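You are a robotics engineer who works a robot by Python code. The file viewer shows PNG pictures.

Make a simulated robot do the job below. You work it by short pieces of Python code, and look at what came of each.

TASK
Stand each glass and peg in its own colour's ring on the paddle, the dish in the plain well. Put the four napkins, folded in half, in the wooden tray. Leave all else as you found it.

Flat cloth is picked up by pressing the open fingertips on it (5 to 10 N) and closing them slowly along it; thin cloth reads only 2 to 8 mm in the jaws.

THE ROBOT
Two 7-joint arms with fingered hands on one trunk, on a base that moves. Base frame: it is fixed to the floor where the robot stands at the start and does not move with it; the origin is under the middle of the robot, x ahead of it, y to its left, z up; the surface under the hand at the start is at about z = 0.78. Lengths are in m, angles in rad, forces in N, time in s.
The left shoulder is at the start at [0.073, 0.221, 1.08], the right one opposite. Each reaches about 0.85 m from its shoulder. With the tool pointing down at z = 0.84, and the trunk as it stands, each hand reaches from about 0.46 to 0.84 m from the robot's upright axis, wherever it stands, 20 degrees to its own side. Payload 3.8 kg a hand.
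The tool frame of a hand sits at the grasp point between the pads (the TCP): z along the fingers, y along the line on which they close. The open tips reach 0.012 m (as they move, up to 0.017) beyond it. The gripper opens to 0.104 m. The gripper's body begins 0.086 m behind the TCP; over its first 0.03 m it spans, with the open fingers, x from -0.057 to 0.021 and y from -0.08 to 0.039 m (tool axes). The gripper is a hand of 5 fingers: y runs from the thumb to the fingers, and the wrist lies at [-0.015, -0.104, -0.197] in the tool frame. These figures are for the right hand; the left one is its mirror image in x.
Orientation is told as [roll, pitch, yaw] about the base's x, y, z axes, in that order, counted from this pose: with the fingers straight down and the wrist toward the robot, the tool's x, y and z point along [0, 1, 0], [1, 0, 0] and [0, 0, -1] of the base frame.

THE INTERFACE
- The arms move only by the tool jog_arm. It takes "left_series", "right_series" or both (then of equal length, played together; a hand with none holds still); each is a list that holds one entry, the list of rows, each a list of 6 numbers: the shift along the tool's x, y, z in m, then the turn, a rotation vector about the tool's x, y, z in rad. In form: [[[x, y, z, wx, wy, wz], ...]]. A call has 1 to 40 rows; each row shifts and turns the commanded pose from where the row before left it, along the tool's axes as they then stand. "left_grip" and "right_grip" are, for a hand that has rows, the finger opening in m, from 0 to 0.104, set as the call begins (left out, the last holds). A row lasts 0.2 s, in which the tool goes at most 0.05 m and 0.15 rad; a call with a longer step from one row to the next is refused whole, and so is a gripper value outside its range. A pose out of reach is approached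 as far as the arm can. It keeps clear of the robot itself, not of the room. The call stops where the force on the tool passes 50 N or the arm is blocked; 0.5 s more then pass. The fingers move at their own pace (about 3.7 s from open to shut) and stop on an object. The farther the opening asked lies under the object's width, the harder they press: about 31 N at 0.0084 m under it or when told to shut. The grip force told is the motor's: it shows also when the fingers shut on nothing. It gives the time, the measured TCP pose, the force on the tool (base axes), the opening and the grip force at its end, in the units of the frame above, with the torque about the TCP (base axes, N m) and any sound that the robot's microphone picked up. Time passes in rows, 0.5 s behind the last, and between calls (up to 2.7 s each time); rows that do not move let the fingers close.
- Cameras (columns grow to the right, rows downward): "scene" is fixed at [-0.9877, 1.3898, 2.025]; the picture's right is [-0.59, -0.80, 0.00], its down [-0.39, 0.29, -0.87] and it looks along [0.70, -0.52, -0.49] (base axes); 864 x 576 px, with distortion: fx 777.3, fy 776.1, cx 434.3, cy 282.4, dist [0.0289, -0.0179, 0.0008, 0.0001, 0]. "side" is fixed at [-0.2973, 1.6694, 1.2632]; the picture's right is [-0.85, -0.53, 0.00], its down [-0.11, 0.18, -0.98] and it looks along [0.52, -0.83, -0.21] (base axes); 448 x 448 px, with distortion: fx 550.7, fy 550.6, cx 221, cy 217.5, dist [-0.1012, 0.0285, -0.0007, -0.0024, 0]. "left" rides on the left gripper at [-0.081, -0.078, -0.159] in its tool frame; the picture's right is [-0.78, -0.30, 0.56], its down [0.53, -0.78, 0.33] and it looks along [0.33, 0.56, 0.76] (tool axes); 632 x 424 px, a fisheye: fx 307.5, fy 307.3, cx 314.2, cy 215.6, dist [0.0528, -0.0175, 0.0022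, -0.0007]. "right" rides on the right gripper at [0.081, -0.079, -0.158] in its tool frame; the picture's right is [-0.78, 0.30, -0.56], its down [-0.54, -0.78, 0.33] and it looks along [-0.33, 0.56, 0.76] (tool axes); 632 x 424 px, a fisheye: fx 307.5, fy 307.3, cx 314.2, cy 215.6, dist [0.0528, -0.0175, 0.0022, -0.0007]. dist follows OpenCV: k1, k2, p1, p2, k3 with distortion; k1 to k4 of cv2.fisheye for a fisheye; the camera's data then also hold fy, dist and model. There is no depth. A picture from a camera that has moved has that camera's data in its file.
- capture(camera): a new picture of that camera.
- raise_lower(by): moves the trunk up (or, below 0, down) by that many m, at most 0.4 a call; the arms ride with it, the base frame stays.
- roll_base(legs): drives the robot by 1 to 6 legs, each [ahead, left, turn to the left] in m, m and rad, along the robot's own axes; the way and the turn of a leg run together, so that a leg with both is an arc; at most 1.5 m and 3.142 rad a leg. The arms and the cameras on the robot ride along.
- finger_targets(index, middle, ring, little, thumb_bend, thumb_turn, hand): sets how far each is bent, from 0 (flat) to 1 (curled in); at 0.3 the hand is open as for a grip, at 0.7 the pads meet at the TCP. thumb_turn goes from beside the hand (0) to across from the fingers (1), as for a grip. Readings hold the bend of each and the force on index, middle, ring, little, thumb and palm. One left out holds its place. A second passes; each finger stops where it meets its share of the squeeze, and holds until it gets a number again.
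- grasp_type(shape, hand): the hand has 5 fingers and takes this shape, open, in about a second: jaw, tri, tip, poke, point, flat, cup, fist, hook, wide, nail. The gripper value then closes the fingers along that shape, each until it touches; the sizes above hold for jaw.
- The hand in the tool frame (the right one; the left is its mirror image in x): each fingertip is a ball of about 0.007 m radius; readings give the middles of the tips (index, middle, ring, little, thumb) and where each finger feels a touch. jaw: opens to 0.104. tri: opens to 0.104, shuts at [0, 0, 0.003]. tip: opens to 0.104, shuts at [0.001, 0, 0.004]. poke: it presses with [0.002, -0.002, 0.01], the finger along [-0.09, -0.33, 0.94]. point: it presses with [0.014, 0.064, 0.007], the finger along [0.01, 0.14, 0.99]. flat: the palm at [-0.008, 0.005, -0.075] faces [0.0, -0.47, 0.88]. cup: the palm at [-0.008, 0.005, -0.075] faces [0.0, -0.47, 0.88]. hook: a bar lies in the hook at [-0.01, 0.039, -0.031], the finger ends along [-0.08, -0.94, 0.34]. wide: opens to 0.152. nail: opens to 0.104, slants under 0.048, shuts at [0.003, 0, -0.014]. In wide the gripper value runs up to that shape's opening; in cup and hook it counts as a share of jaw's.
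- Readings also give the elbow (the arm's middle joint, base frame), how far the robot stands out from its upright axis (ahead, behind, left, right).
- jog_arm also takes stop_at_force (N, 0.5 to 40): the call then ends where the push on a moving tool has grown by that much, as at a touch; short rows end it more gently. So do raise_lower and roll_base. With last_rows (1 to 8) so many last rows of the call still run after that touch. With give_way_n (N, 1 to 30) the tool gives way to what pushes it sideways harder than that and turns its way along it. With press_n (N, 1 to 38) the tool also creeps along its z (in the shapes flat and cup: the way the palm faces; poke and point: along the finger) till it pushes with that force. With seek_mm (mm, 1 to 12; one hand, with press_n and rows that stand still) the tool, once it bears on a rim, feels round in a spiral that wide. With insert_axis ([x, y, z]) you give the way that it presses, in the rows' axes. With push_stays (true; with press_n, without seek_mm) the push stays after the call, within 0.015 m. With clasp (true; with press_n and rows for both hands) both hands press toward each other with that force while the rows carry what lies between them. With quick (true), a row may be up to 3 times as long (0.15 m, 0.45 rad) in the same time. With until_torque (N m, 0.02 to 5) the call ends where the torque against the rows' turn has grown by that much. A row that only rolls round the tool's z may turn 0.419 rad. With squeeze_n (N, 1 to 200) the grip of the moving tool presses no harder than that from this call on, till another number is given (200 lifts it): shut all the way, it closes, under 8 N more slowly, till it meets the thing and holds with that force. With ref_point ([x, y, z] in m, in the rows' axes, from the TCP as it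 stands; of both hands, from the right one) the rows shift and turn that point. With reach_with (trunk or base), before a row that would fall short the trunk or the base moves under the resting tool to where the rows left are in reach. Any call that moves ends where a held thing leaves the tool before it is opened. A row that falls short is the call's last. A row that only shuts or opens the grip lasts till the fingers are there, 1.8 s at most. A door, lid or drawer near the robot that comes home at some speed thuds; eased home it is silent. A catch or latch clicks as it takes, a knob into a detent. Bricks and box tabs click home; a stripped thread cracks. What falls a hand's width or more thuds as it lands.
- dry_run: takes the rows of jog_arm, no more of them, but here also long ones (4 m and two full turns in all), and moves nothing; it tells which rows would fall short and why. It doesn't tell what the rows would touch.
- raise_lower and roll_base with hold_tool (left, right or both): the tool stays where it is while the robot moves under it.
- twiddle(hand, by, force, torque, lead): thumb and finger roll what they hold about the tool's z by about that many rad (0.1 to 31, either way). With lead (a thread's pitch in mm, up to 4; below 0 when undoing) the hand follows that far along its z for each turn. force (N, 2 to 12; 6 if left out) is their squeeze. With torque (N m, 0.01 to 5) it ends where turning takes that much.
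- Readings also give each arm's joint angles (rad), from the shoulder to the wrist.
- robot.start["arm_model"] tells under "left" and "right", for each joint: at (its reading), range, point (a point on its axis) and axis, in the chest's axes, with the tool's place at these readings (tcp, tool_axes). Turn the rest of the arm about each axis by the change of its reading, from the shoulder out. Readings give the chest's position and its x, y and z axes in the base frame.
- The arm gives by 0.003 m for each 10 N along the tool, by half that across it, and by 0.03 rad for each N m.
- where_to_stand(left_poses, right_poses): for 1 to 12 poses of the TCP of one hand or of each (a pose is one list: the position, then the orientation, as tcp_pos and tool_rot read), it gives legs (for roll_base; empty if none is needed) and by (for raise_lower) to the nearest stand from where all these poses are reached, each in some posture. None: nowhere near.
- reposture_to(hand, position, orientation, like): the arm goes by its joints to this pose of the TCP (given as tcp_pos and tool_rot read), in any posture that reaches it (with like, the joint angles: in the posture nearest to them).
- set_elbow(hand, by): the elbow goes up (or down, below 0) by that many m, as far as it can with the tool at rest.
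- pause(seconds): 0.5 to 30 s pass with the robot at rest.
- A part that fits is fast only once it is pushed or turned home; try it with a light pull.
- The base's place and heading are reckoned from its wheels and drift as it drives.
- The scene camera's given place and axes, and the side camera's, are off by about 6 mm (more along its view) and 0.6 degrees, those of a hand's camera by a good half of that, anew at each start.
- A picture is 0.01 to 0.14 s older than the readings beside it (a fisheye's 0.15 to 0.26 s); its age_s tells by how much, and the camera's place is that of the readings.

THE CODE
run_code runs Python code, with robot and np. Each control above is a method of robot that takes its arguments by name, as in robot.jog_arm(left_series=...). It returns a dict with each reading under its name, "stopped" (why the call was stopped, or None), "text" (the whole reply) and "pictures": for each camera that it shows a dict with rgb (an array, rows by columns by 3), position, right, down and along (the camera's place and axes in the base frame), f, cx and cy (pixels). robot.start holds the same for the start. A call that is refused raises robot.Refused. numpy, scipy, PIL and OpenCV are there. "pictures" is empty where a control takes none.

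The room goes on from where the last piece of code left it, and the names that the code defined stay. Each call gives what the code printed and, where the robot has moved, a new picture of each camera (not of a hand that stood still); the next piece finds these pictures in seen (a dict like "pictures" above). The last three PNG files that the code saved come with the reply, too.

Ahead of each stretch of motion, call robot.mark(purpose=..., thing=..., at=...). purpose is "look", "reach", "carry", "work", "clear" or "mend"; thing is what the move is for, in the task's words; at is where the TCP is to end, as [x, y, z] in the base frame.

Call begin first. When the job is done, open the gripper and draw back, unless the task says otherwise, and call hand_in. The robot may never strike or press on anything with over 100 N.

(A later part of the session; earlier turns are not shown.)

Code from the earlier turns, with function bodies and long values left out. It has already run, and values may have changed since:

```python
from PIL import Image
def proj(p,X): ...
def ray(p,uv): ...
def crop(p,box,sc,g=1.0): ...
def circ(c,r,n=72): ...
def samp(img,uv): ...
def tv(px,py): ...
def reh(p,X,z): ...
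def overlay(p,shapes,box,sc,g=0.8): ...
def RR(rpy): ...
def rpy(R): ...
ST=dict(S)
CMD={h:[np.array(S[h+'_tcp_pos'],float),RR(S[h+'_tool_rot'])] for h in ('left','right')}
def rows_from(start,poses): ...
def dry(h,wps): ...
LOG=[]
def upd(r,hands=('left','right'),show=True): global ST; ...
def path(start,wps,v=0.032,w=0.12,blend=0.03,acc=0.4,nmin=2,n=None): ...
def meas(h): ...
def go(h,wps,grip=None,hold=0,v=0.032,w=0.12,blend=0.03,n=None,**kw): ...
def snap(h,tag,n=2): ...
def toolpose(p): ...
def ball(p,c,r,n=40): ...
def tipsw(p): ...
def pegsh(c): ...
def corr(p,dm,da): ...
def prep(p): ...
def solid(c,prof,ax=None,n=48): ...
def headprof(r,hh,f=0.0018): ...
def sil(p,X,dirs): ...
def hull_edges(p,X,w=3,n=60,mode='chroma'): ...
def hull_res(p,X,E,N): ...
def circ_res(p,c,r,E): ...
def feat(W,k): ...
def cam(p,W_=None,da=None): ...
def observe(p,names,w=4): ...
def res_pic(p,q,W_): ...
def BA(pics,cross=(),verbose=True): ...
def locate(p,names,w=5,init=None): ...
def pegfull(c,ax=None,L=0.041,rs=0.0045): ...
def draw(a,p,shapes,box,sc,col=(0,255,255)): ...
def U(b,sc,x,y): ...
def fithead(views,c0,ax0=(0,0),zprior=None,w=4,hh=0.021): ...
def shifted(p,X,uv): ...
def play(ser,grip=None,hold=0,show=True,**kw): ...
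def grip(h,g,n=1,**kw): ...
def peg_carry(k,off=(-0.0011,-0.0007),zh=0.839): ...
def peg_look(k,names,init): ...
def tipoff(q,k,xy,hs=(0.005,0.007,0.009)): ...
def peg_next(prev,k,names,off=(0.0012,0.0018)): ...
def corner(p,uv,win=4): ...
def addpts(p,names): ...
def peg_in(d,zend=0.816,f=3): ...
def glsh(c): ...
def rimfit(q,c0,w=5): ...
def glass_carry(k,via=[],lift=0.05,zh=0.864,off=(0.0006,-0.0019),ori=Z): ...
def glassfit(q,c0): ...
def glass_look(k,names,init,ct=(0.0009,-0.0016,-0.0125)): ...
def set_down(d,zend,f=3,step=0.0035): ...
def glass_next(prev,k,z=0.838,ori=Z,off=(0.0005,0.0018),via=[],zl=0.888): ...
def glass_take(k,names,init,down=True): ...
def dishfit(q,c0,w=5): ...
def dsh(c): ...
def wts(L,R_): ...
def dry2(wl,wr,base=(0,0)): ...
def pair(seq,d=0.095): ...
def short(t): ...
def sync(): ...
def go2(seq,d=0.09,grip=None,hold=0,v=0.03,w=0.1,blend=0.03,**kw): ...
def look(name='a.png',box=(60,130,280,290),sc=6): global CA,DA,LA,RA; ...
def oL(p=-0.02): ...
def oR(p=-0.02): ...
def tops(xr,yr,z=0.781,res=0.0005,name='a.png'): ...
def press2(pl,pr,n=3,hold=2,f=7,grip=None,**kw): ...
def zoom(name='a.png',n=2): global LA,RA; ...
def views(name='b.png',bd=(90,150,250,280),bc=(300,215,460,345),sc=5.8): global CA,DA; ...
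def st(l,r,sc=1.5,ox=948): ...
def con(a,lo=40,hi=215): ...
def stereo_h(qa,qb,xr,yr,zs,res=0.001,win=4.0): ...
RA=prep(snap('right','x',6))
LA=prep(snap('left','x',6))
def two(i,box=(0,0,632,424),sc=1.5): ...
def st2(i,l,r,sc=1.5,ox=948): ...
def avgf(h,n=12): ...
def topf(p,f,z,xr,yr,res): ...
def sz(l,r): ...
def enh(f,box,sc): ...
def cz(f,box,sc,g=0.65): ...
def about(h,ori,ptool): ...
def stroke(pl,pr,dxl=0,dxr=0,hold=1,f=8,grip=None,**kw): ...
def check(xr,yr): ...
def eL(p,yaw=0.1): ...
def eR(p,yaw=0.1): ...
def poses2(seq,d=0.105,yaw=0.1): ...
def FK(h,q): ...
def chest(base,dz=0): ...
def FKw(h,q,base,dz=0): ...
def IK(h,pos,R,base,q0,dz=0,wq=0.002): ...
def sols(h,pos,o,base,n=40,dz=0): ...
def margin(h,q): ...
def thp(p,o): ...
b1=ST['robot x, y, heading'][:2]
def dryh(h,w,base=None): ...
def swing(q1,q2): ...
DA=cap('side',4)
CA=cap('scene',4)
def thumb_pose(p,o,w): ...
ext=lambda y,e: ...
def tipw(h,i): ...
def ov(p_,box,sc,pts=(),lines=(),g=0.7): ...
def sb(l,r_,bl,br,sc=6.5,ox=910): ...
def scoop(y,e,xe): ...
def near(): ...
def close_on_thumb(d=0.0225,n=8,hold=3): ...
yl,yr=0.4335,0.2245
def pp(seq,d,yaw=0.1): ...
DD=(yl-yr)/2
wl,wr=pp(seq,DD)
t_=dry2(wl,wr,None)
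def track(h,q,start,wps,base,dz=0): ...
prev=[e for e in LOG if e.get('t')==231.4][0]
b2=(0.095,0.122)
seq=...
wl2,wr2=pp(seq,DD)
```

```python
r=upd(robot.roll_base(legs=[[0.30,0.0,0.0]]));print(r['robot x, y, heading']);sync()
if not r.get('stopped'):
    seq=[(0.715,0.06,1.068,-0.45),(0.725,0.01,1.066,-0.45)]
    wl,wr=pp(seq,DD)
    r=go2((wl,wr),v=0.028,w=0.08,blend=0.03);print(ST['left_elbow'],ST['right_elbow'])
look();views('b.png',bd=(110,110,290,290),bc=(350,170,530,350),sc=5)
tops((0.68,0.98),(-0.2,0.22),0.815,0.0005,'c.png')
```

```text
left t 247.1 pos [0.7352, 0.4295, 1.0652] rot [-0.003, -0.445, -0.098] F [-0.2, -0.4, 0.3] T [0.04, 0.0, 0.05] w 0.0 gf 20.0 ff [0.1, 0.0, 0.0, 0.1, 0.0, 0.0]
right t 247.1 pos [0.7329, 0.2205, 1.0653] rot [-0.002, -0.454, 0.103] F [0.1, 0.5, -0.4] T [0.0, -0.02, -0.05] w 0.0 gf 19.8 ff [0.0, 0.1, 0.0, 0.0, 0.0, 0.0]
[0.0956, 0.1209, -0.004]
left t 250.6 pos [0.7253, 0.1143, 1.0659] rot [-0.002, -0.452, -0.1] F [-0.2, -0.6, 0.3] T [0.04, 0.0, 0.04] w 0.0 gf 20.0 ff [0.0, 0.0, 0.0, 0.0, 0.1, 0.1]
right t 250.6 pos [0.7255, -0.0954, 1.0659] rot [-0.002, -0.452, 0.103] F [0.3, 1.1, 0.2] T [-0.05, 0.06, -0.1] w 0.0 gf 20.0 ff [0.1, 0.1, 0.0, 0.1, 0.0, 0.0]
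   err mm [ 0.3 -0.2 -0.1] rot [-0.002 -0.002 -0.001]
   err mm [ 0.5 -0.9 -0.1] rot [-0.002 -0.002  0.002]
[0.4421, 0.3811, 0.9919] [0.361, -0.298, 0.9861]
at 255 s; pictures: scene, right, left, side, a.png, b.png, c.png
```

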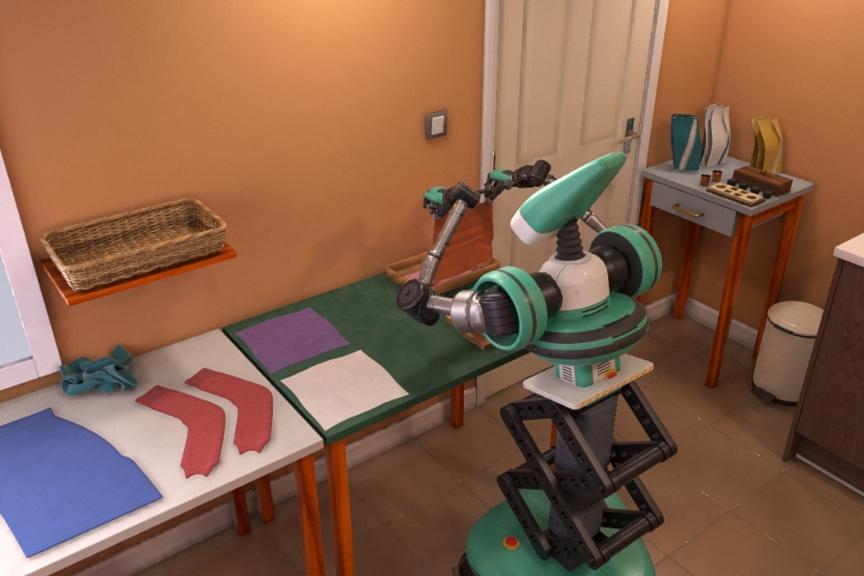

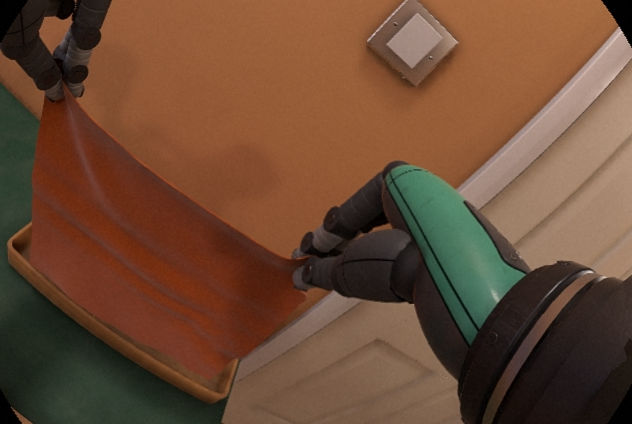

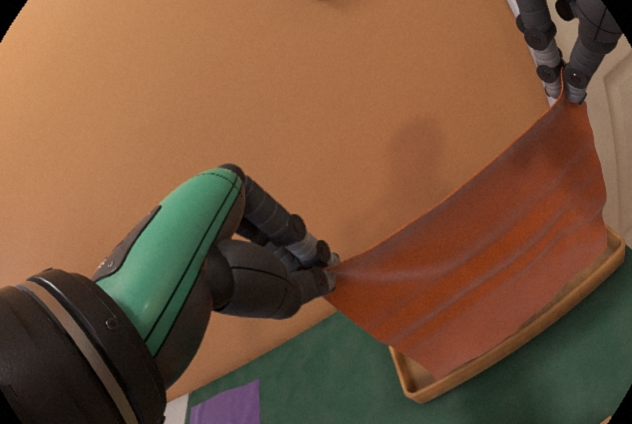

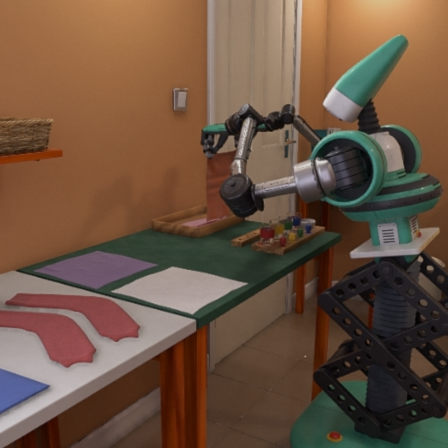

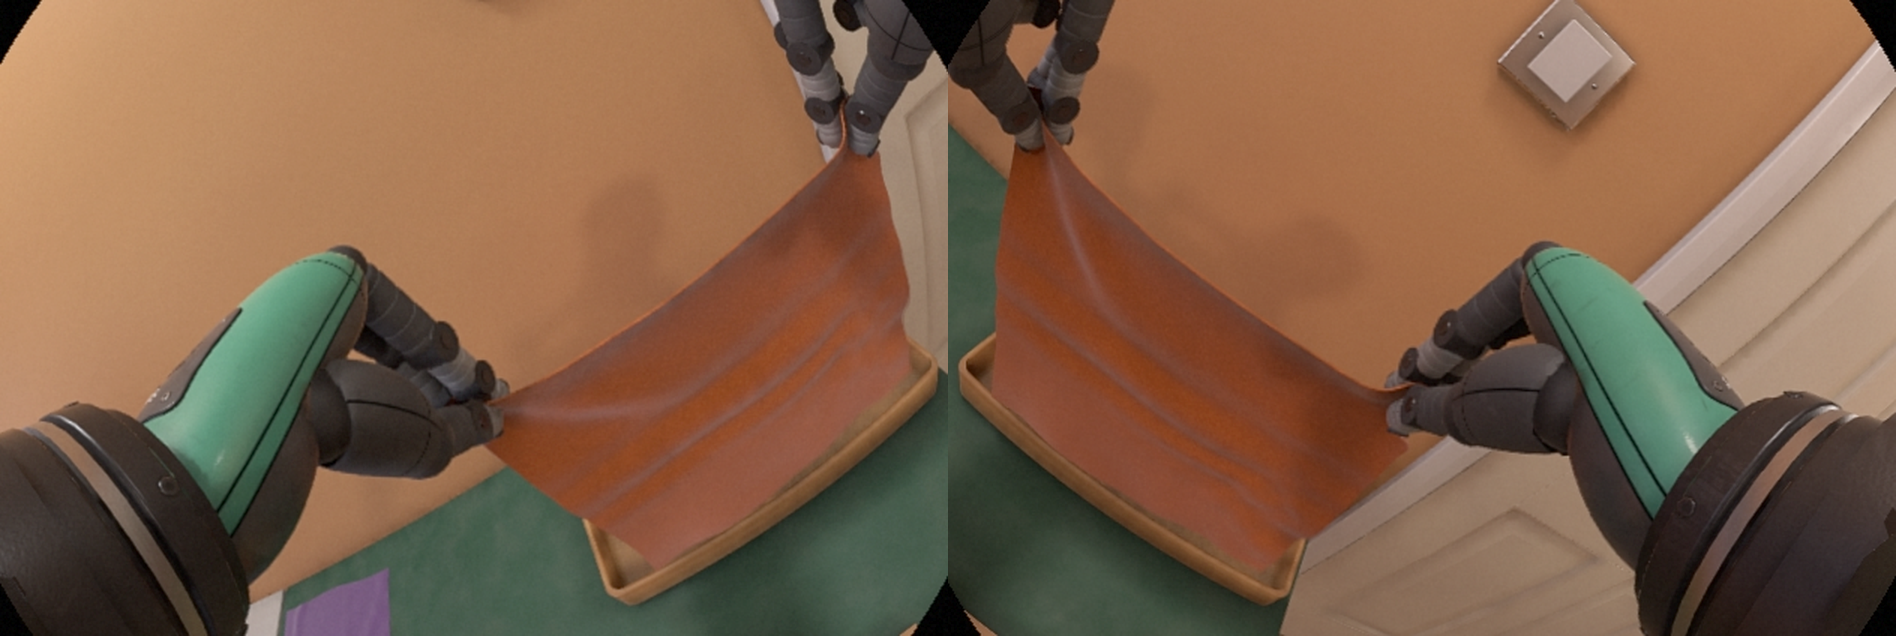

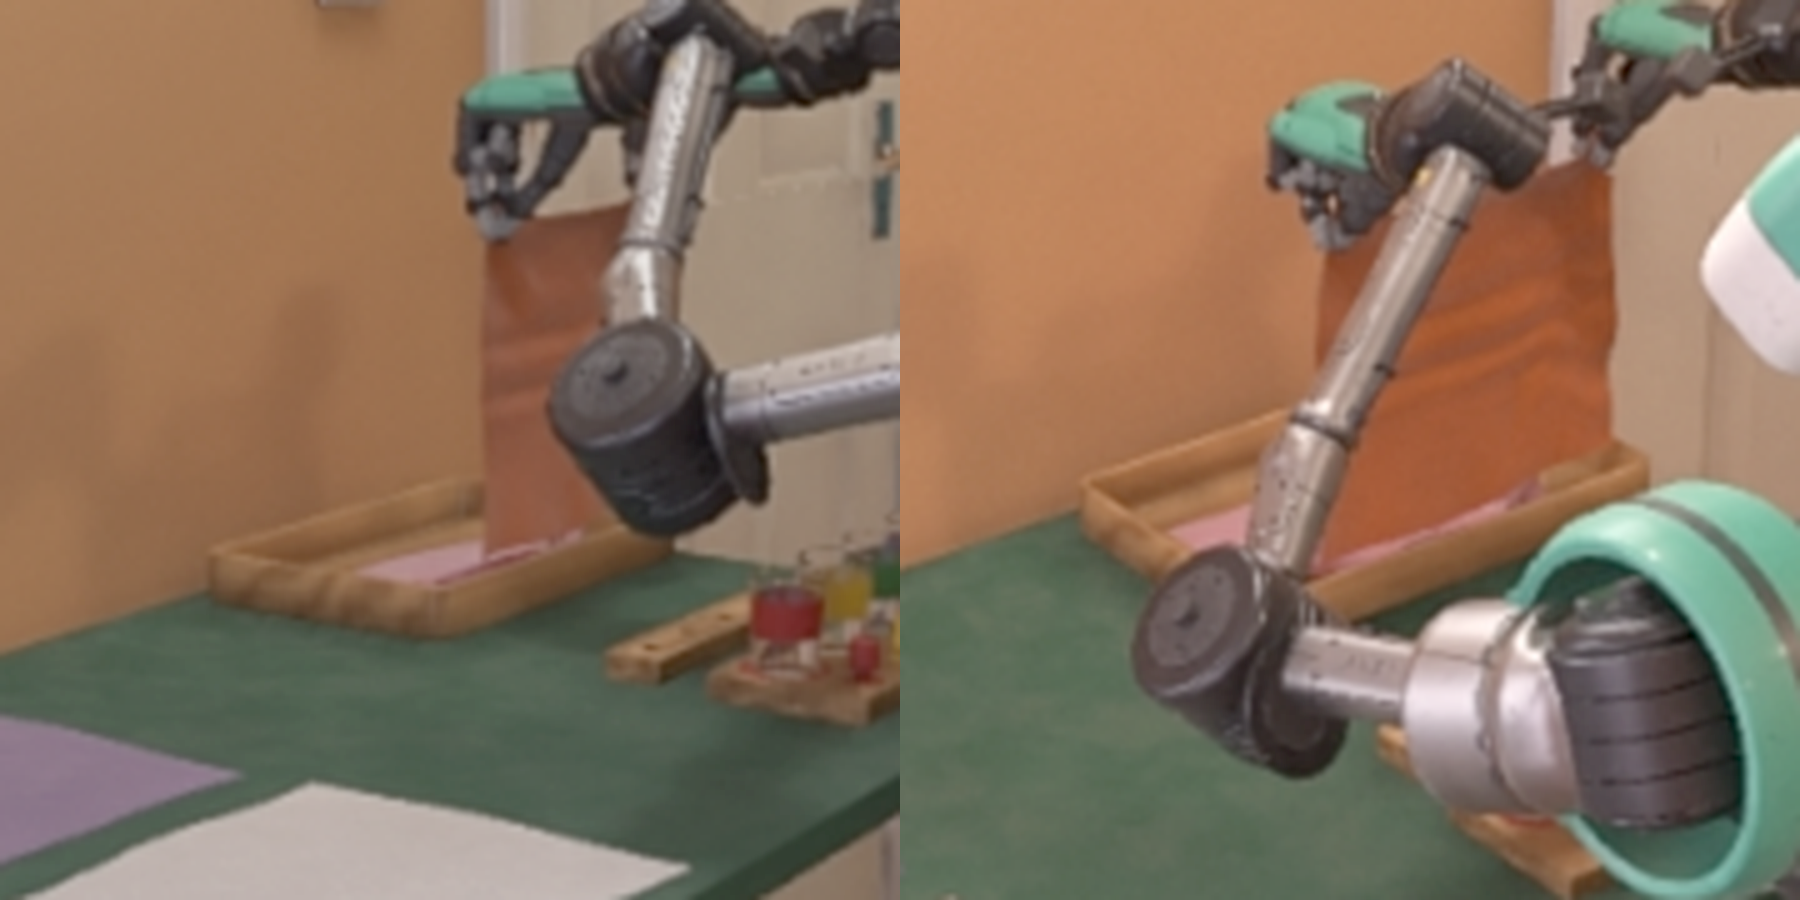

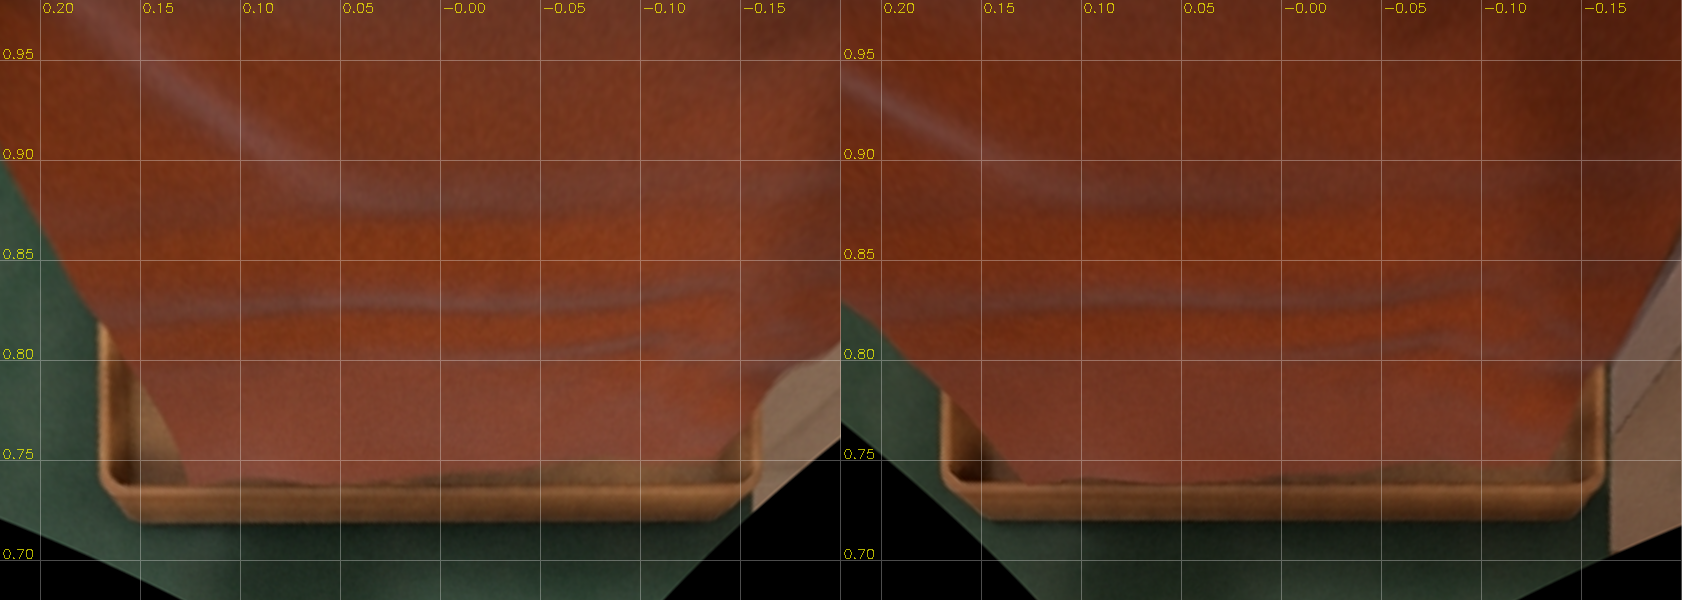

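```python
print('Lc',st((655,569),(993,393)));print('Rc',st((912,374),(1266,570)))
print('tray L corner',st((622,598),(962,378)),' R corner',st((936,375),(1283,597)))
Image.fromarray(np.hstack([crop(LA,(380,320,480,410),9,0.7),crop(RA,(0,210,100,300),9,0.7)])).save('a.png')
Image.fromarray(np.hstack([crop(LA,(532,210,632,300),9,0.7),crop(RA,(150,320,250,410),9,0.7)])).save('b.png')
q_=ray(DA,np.array([110+485/5,110+560/5]));print(q_)
for z in (0.81,0.82,0.83,0.84): print(z,(proj(DA,np.array([0.733,0.13,z]))-[110,110])*5,(proj(CA,np.array([0.733,0.13,z]))-[350,170])*5+[900,0])
print((proj(DA,np.array(ST['left_tcp_pos']))-[110,110])*5,(proj(CA,np.array(ST['left_tcp_pos']))-[350,170])*5+[900,0])
```

```text
Lc (array([0.735 , 0.1231, 0.8254]), [array([-0.3, -0.6]), array([-0.4,  0.5])])
Rc (array([ 0.7504, -0.1374,  0.8113]), [array([-1. , -1.5]), array([-0.9,  1.4])])
tray L corner (array([0.7389, 0.1663, 0.7941]), [array([-0.3, -0.6]), array([-0.4,  0.5])])  R corner (array([ 0.7539, -0.1754,  0.7666]), [array([-1.1, -1.7]), array([-1. ,  1.6])])
[ 0.542  -0.8106 -0.2219]
0.81 [484.0602 604.5751] [1304.9997  598.013 ]
0.82 [483.9802 590.5265] [1304.9669  584.2466]
0.83 [483.8999 576.4451] [1304.934   570.4257]
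0.84 [483.8196 562.3311] [1304.9009  556.5499]
[504.3444 233.6308] [1332.8015  225.4814]
at 255 s; pictures: a.png, b.png
```

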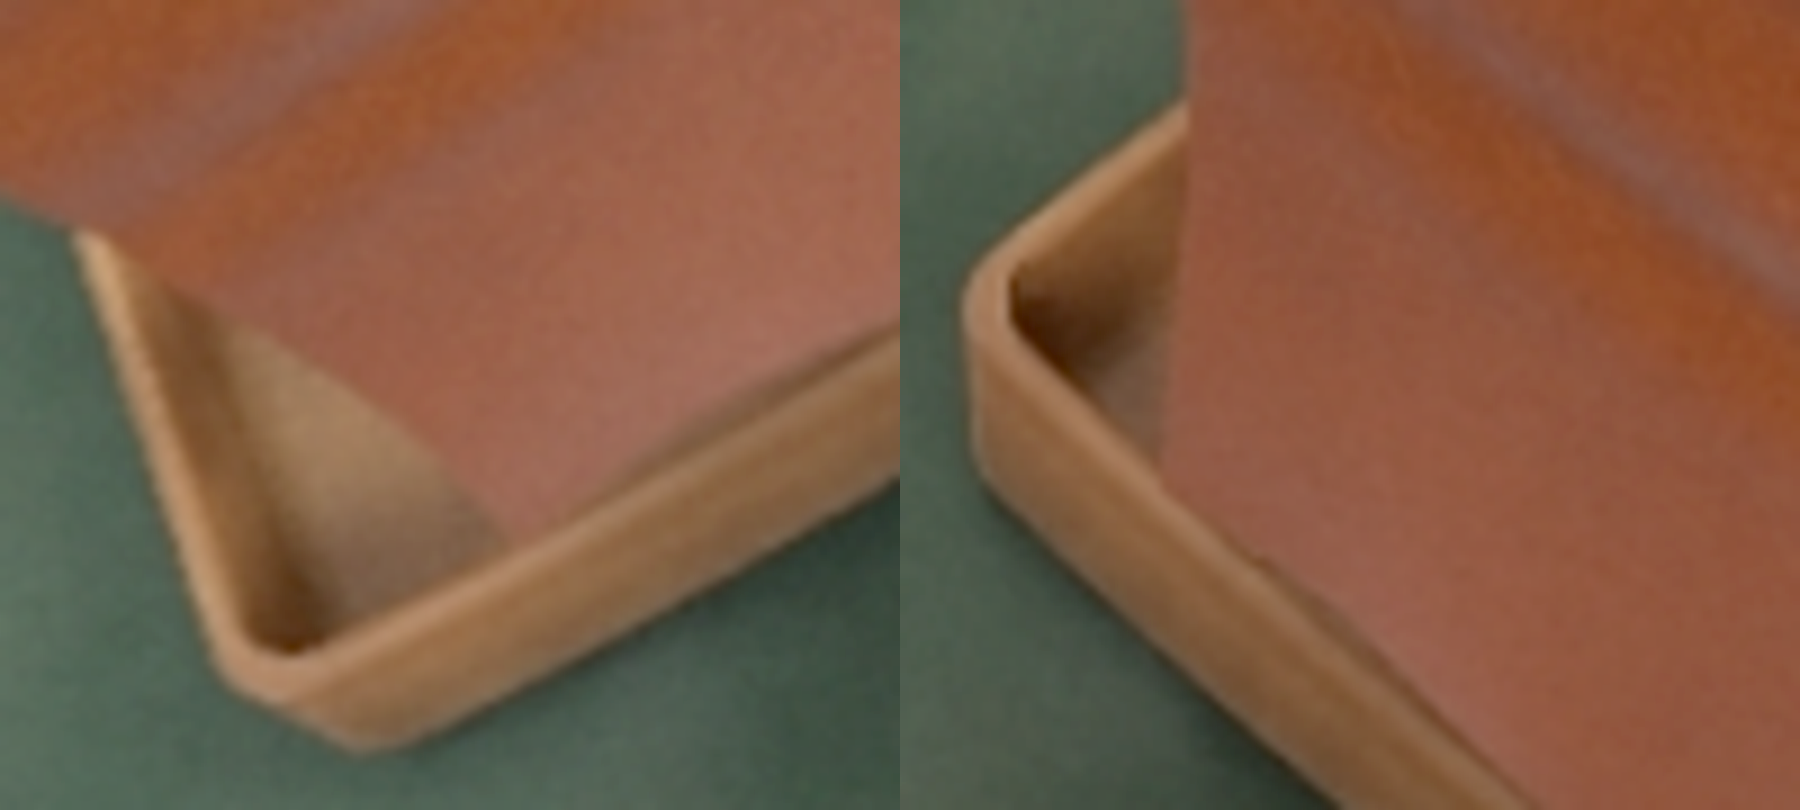

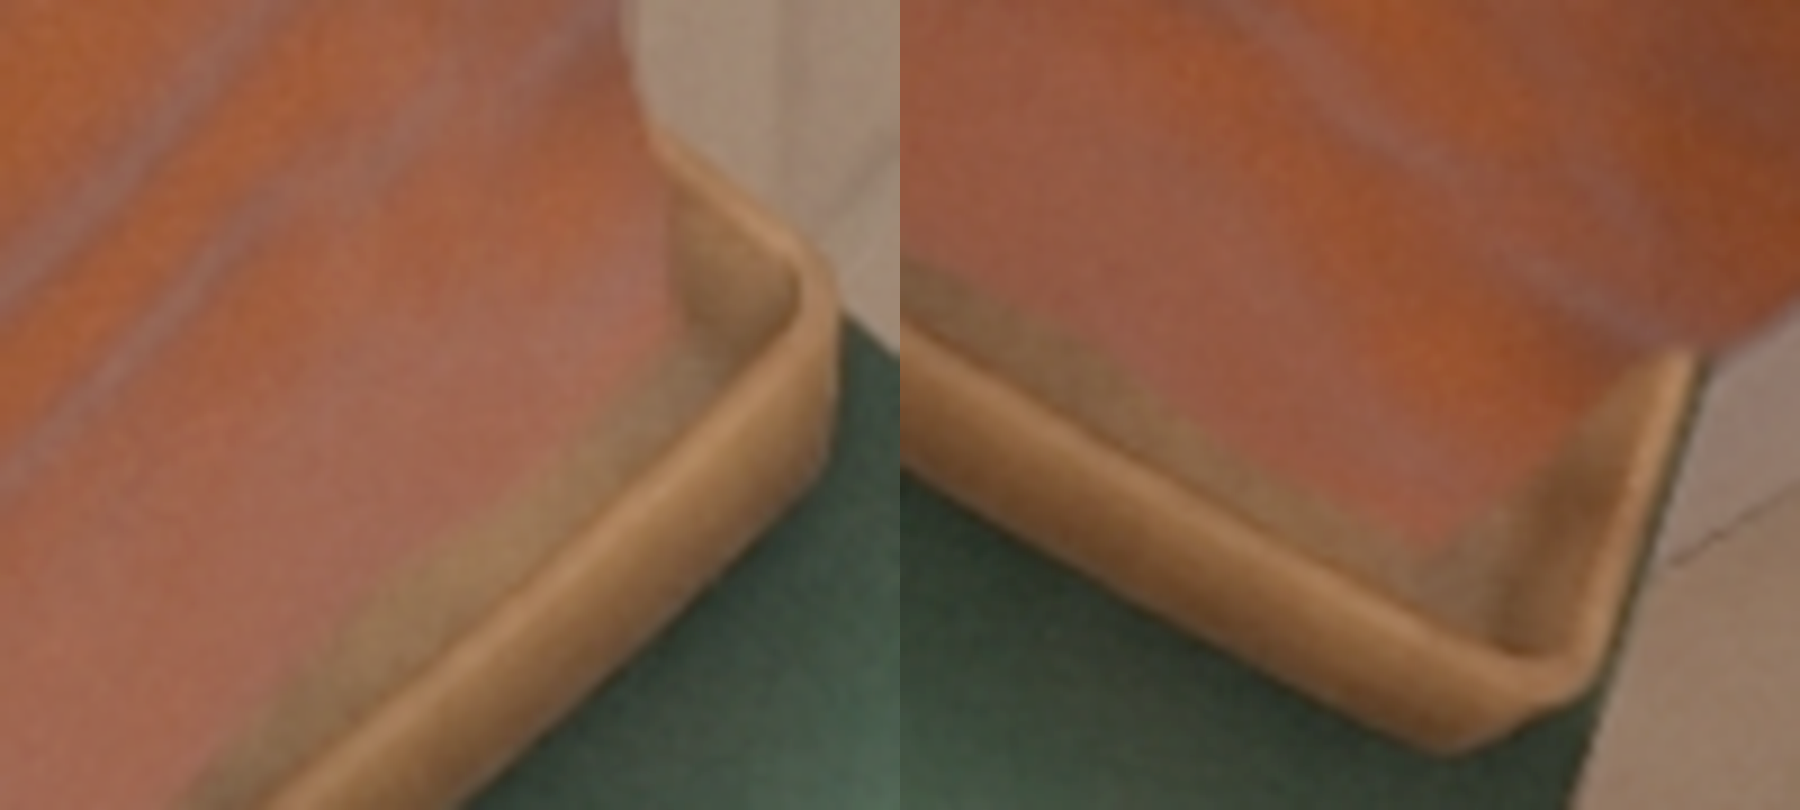

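```python
robot.mark(purpose='work',thing='orange napkin (fold it in the tray)',at=[0.797,0.008,0.812])
seq=[(0.752,0.015,1.05,-0.45),(0.768,0.016,1.026,-0.44),(0.802,0.016,1.008,-0.43),(0.842,0.015,0.975,-0.42),(0.877,0.014,0.94,-0.41),(0.903,0.012,0.897,-0.4)]
wl,wr=pp(seq,DD);t_=dry2(wl,wr,None);print(t_)
def traylook():
    look();views('b.png',bd=(110,140,270,290),bc=(350,190,510,340),sc=5.8);tops((0.72,0.96),(-0.17,0.18),0.792,0.0004,'c.png')
if t_.startswith('every'):
    r=go2((wl,wr),v=0.014,blend=0.012);print(ST['left_elbow'],ST['right_elbow'])
    traylook()
```

```text
every row is in reach
left t 260.6 pos [0.9035, 0.116, 0.8959] rot [0.0, -0.398, -0.103] F [0.0, -0.9, 0.2] T [0.06, 0.01, 0.07] w 0.0 gf 20.2 ff [0.0, 0.0, 0.1, 0.0, 0.0, 0.0]
right t 260.6 pos [0.9039, -0.0931, 0.896] rot [-0.002, -0.396, 0.096] F [0.2, 1.0, 0.1] T [-0.05, 0.03, -0.07] w 0.0 gf 20.1 ff [0.1, 0.0, 0.0, 0.1, 0.0, 0.0]
   err mm [ 0.5 -0.5 -1.1] rot [ 0.     0.002 -0.003]
   err mm [ 0.9 -0.6 -1. ] rot [-0.002  0.004 -0.005]
[0.4469, 0.3099, 1.0049] [0.4189, -0.1979, 0.9712]
at 266 s; pictures: scene, right, left, side, a.png, b.png, c.png
```

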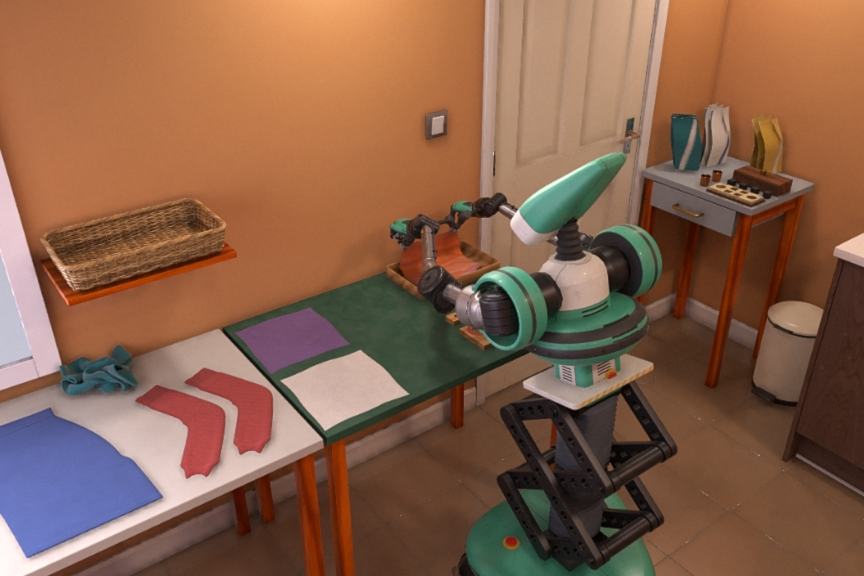

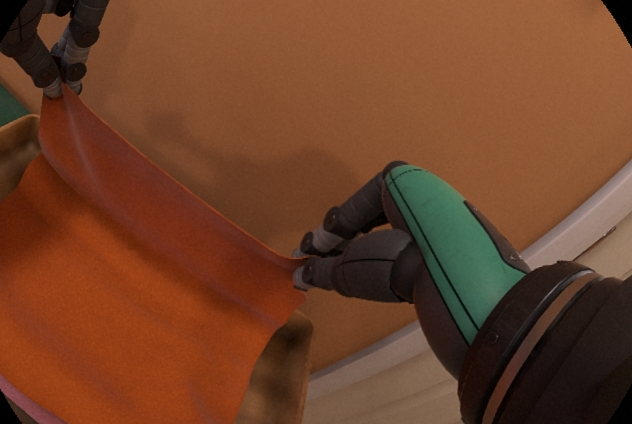

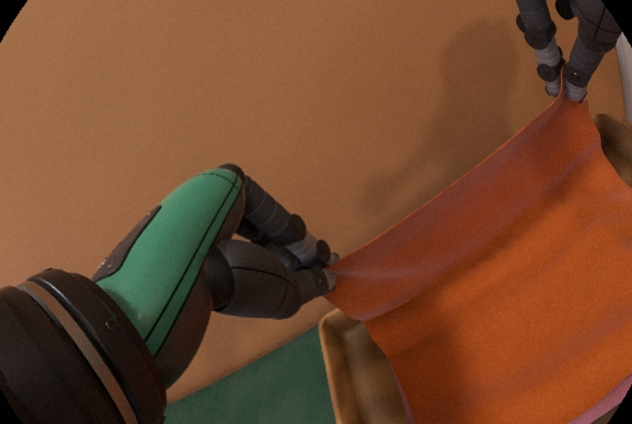

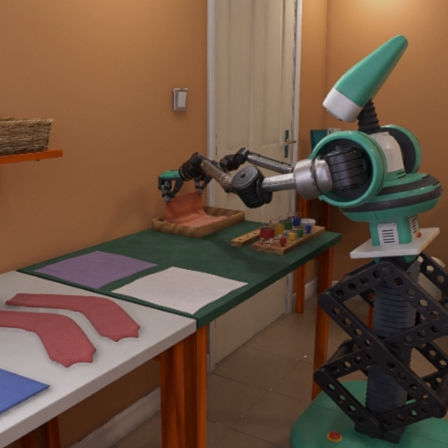

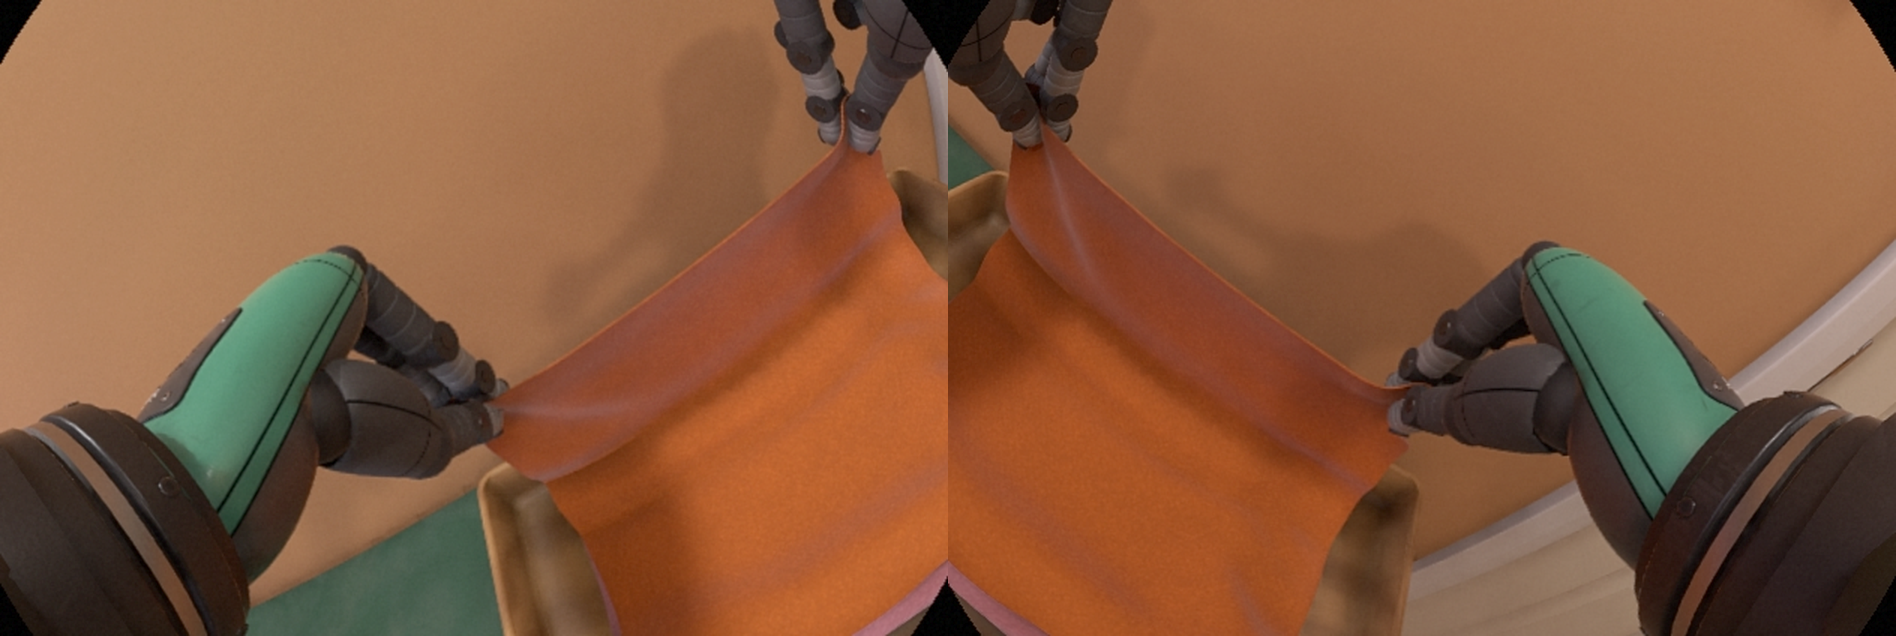

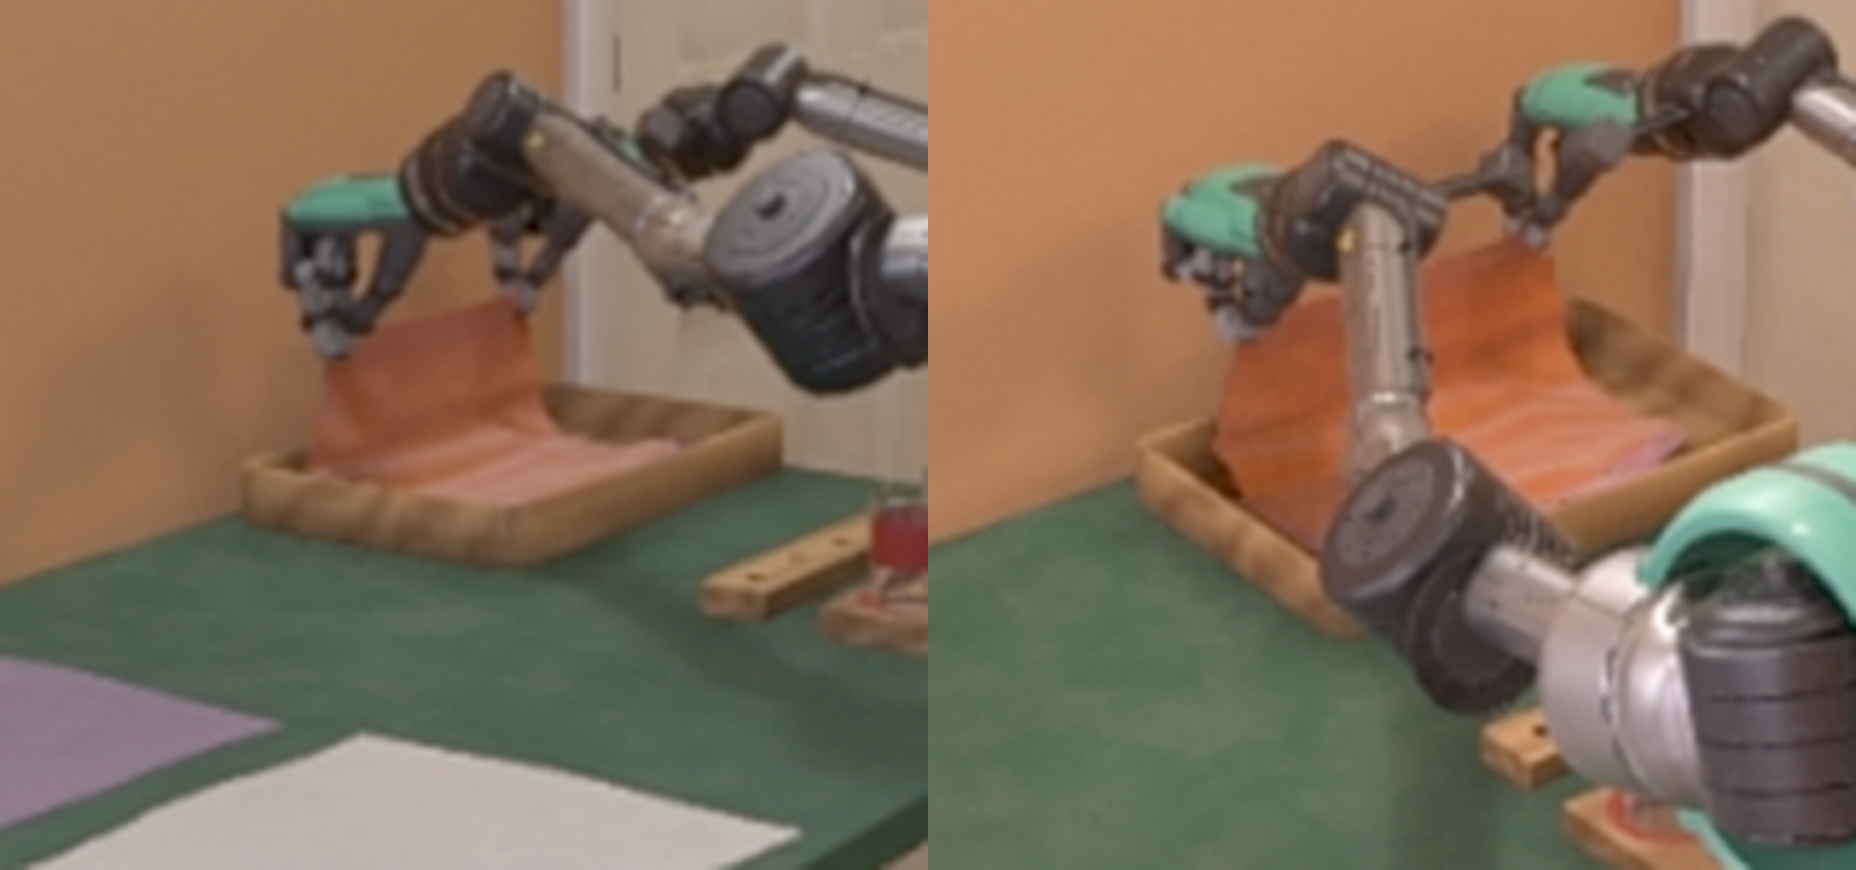

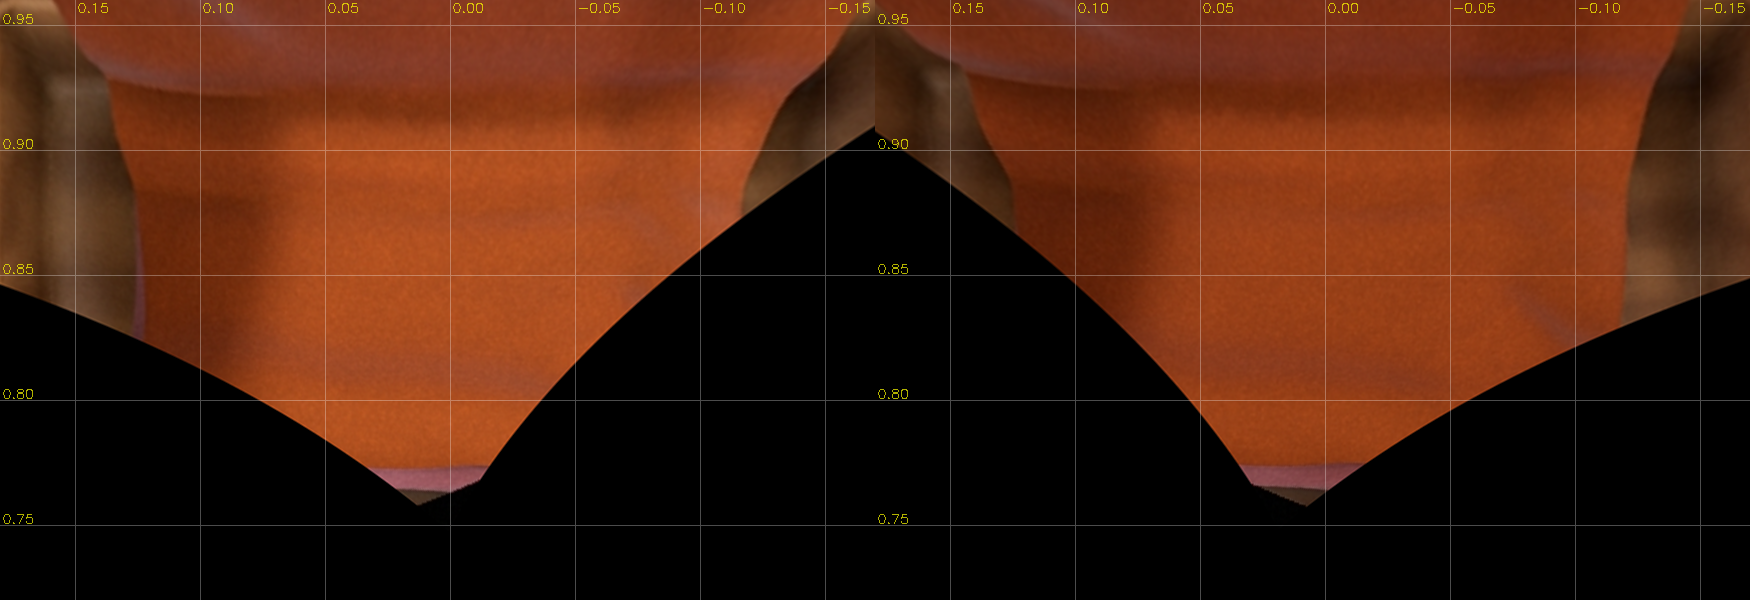

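```python
seq=[(0.872,0.009,0.882,-0.4),(0.836,0.006,0.859,-0.4),(0.803,0.004,0.832,-0.4)]
r=go2(pp(seq,DD),v=0.014,blend=0.012);print(ST['left_elbow'],ST['right_elbow'])
traylook()
```

```text
left t 271.7 pos [0.8035, 0.1082, 0.8319] rot [0.0, -0.4, -0.103] F [0.0, -0.5, -0.1] T [0.03, -0.03, 0.04] w 0.0 gf 19.4 ff [0.0, 0.0, 0.1, 0.0, 0.0, 0.0]
right t 271.7 pos [0.8031, -0.1014, 0.8322] rot [0.0, -0.4, 0.094] F [0.5, 0.8, -0.1] T [-0.03, 0.04, -0.06] w 0.0 gf 19.7 ff [0.0, 0.0, 0.0, 0.0, 0.1, 0.1]
   err mm [ 0.5 -0.3 -0.1] rot [ 0.    -0.    -0.003]
   err mm [ 0.1 -0.9  0.2] rot [-0.     0.    -0.006]
[0.407, 0.3741, 0.916] [0.339, -0.2679, 0.911]
at 277 s; pictures: scene, right, left, side, a.png, b.png, c.png
```

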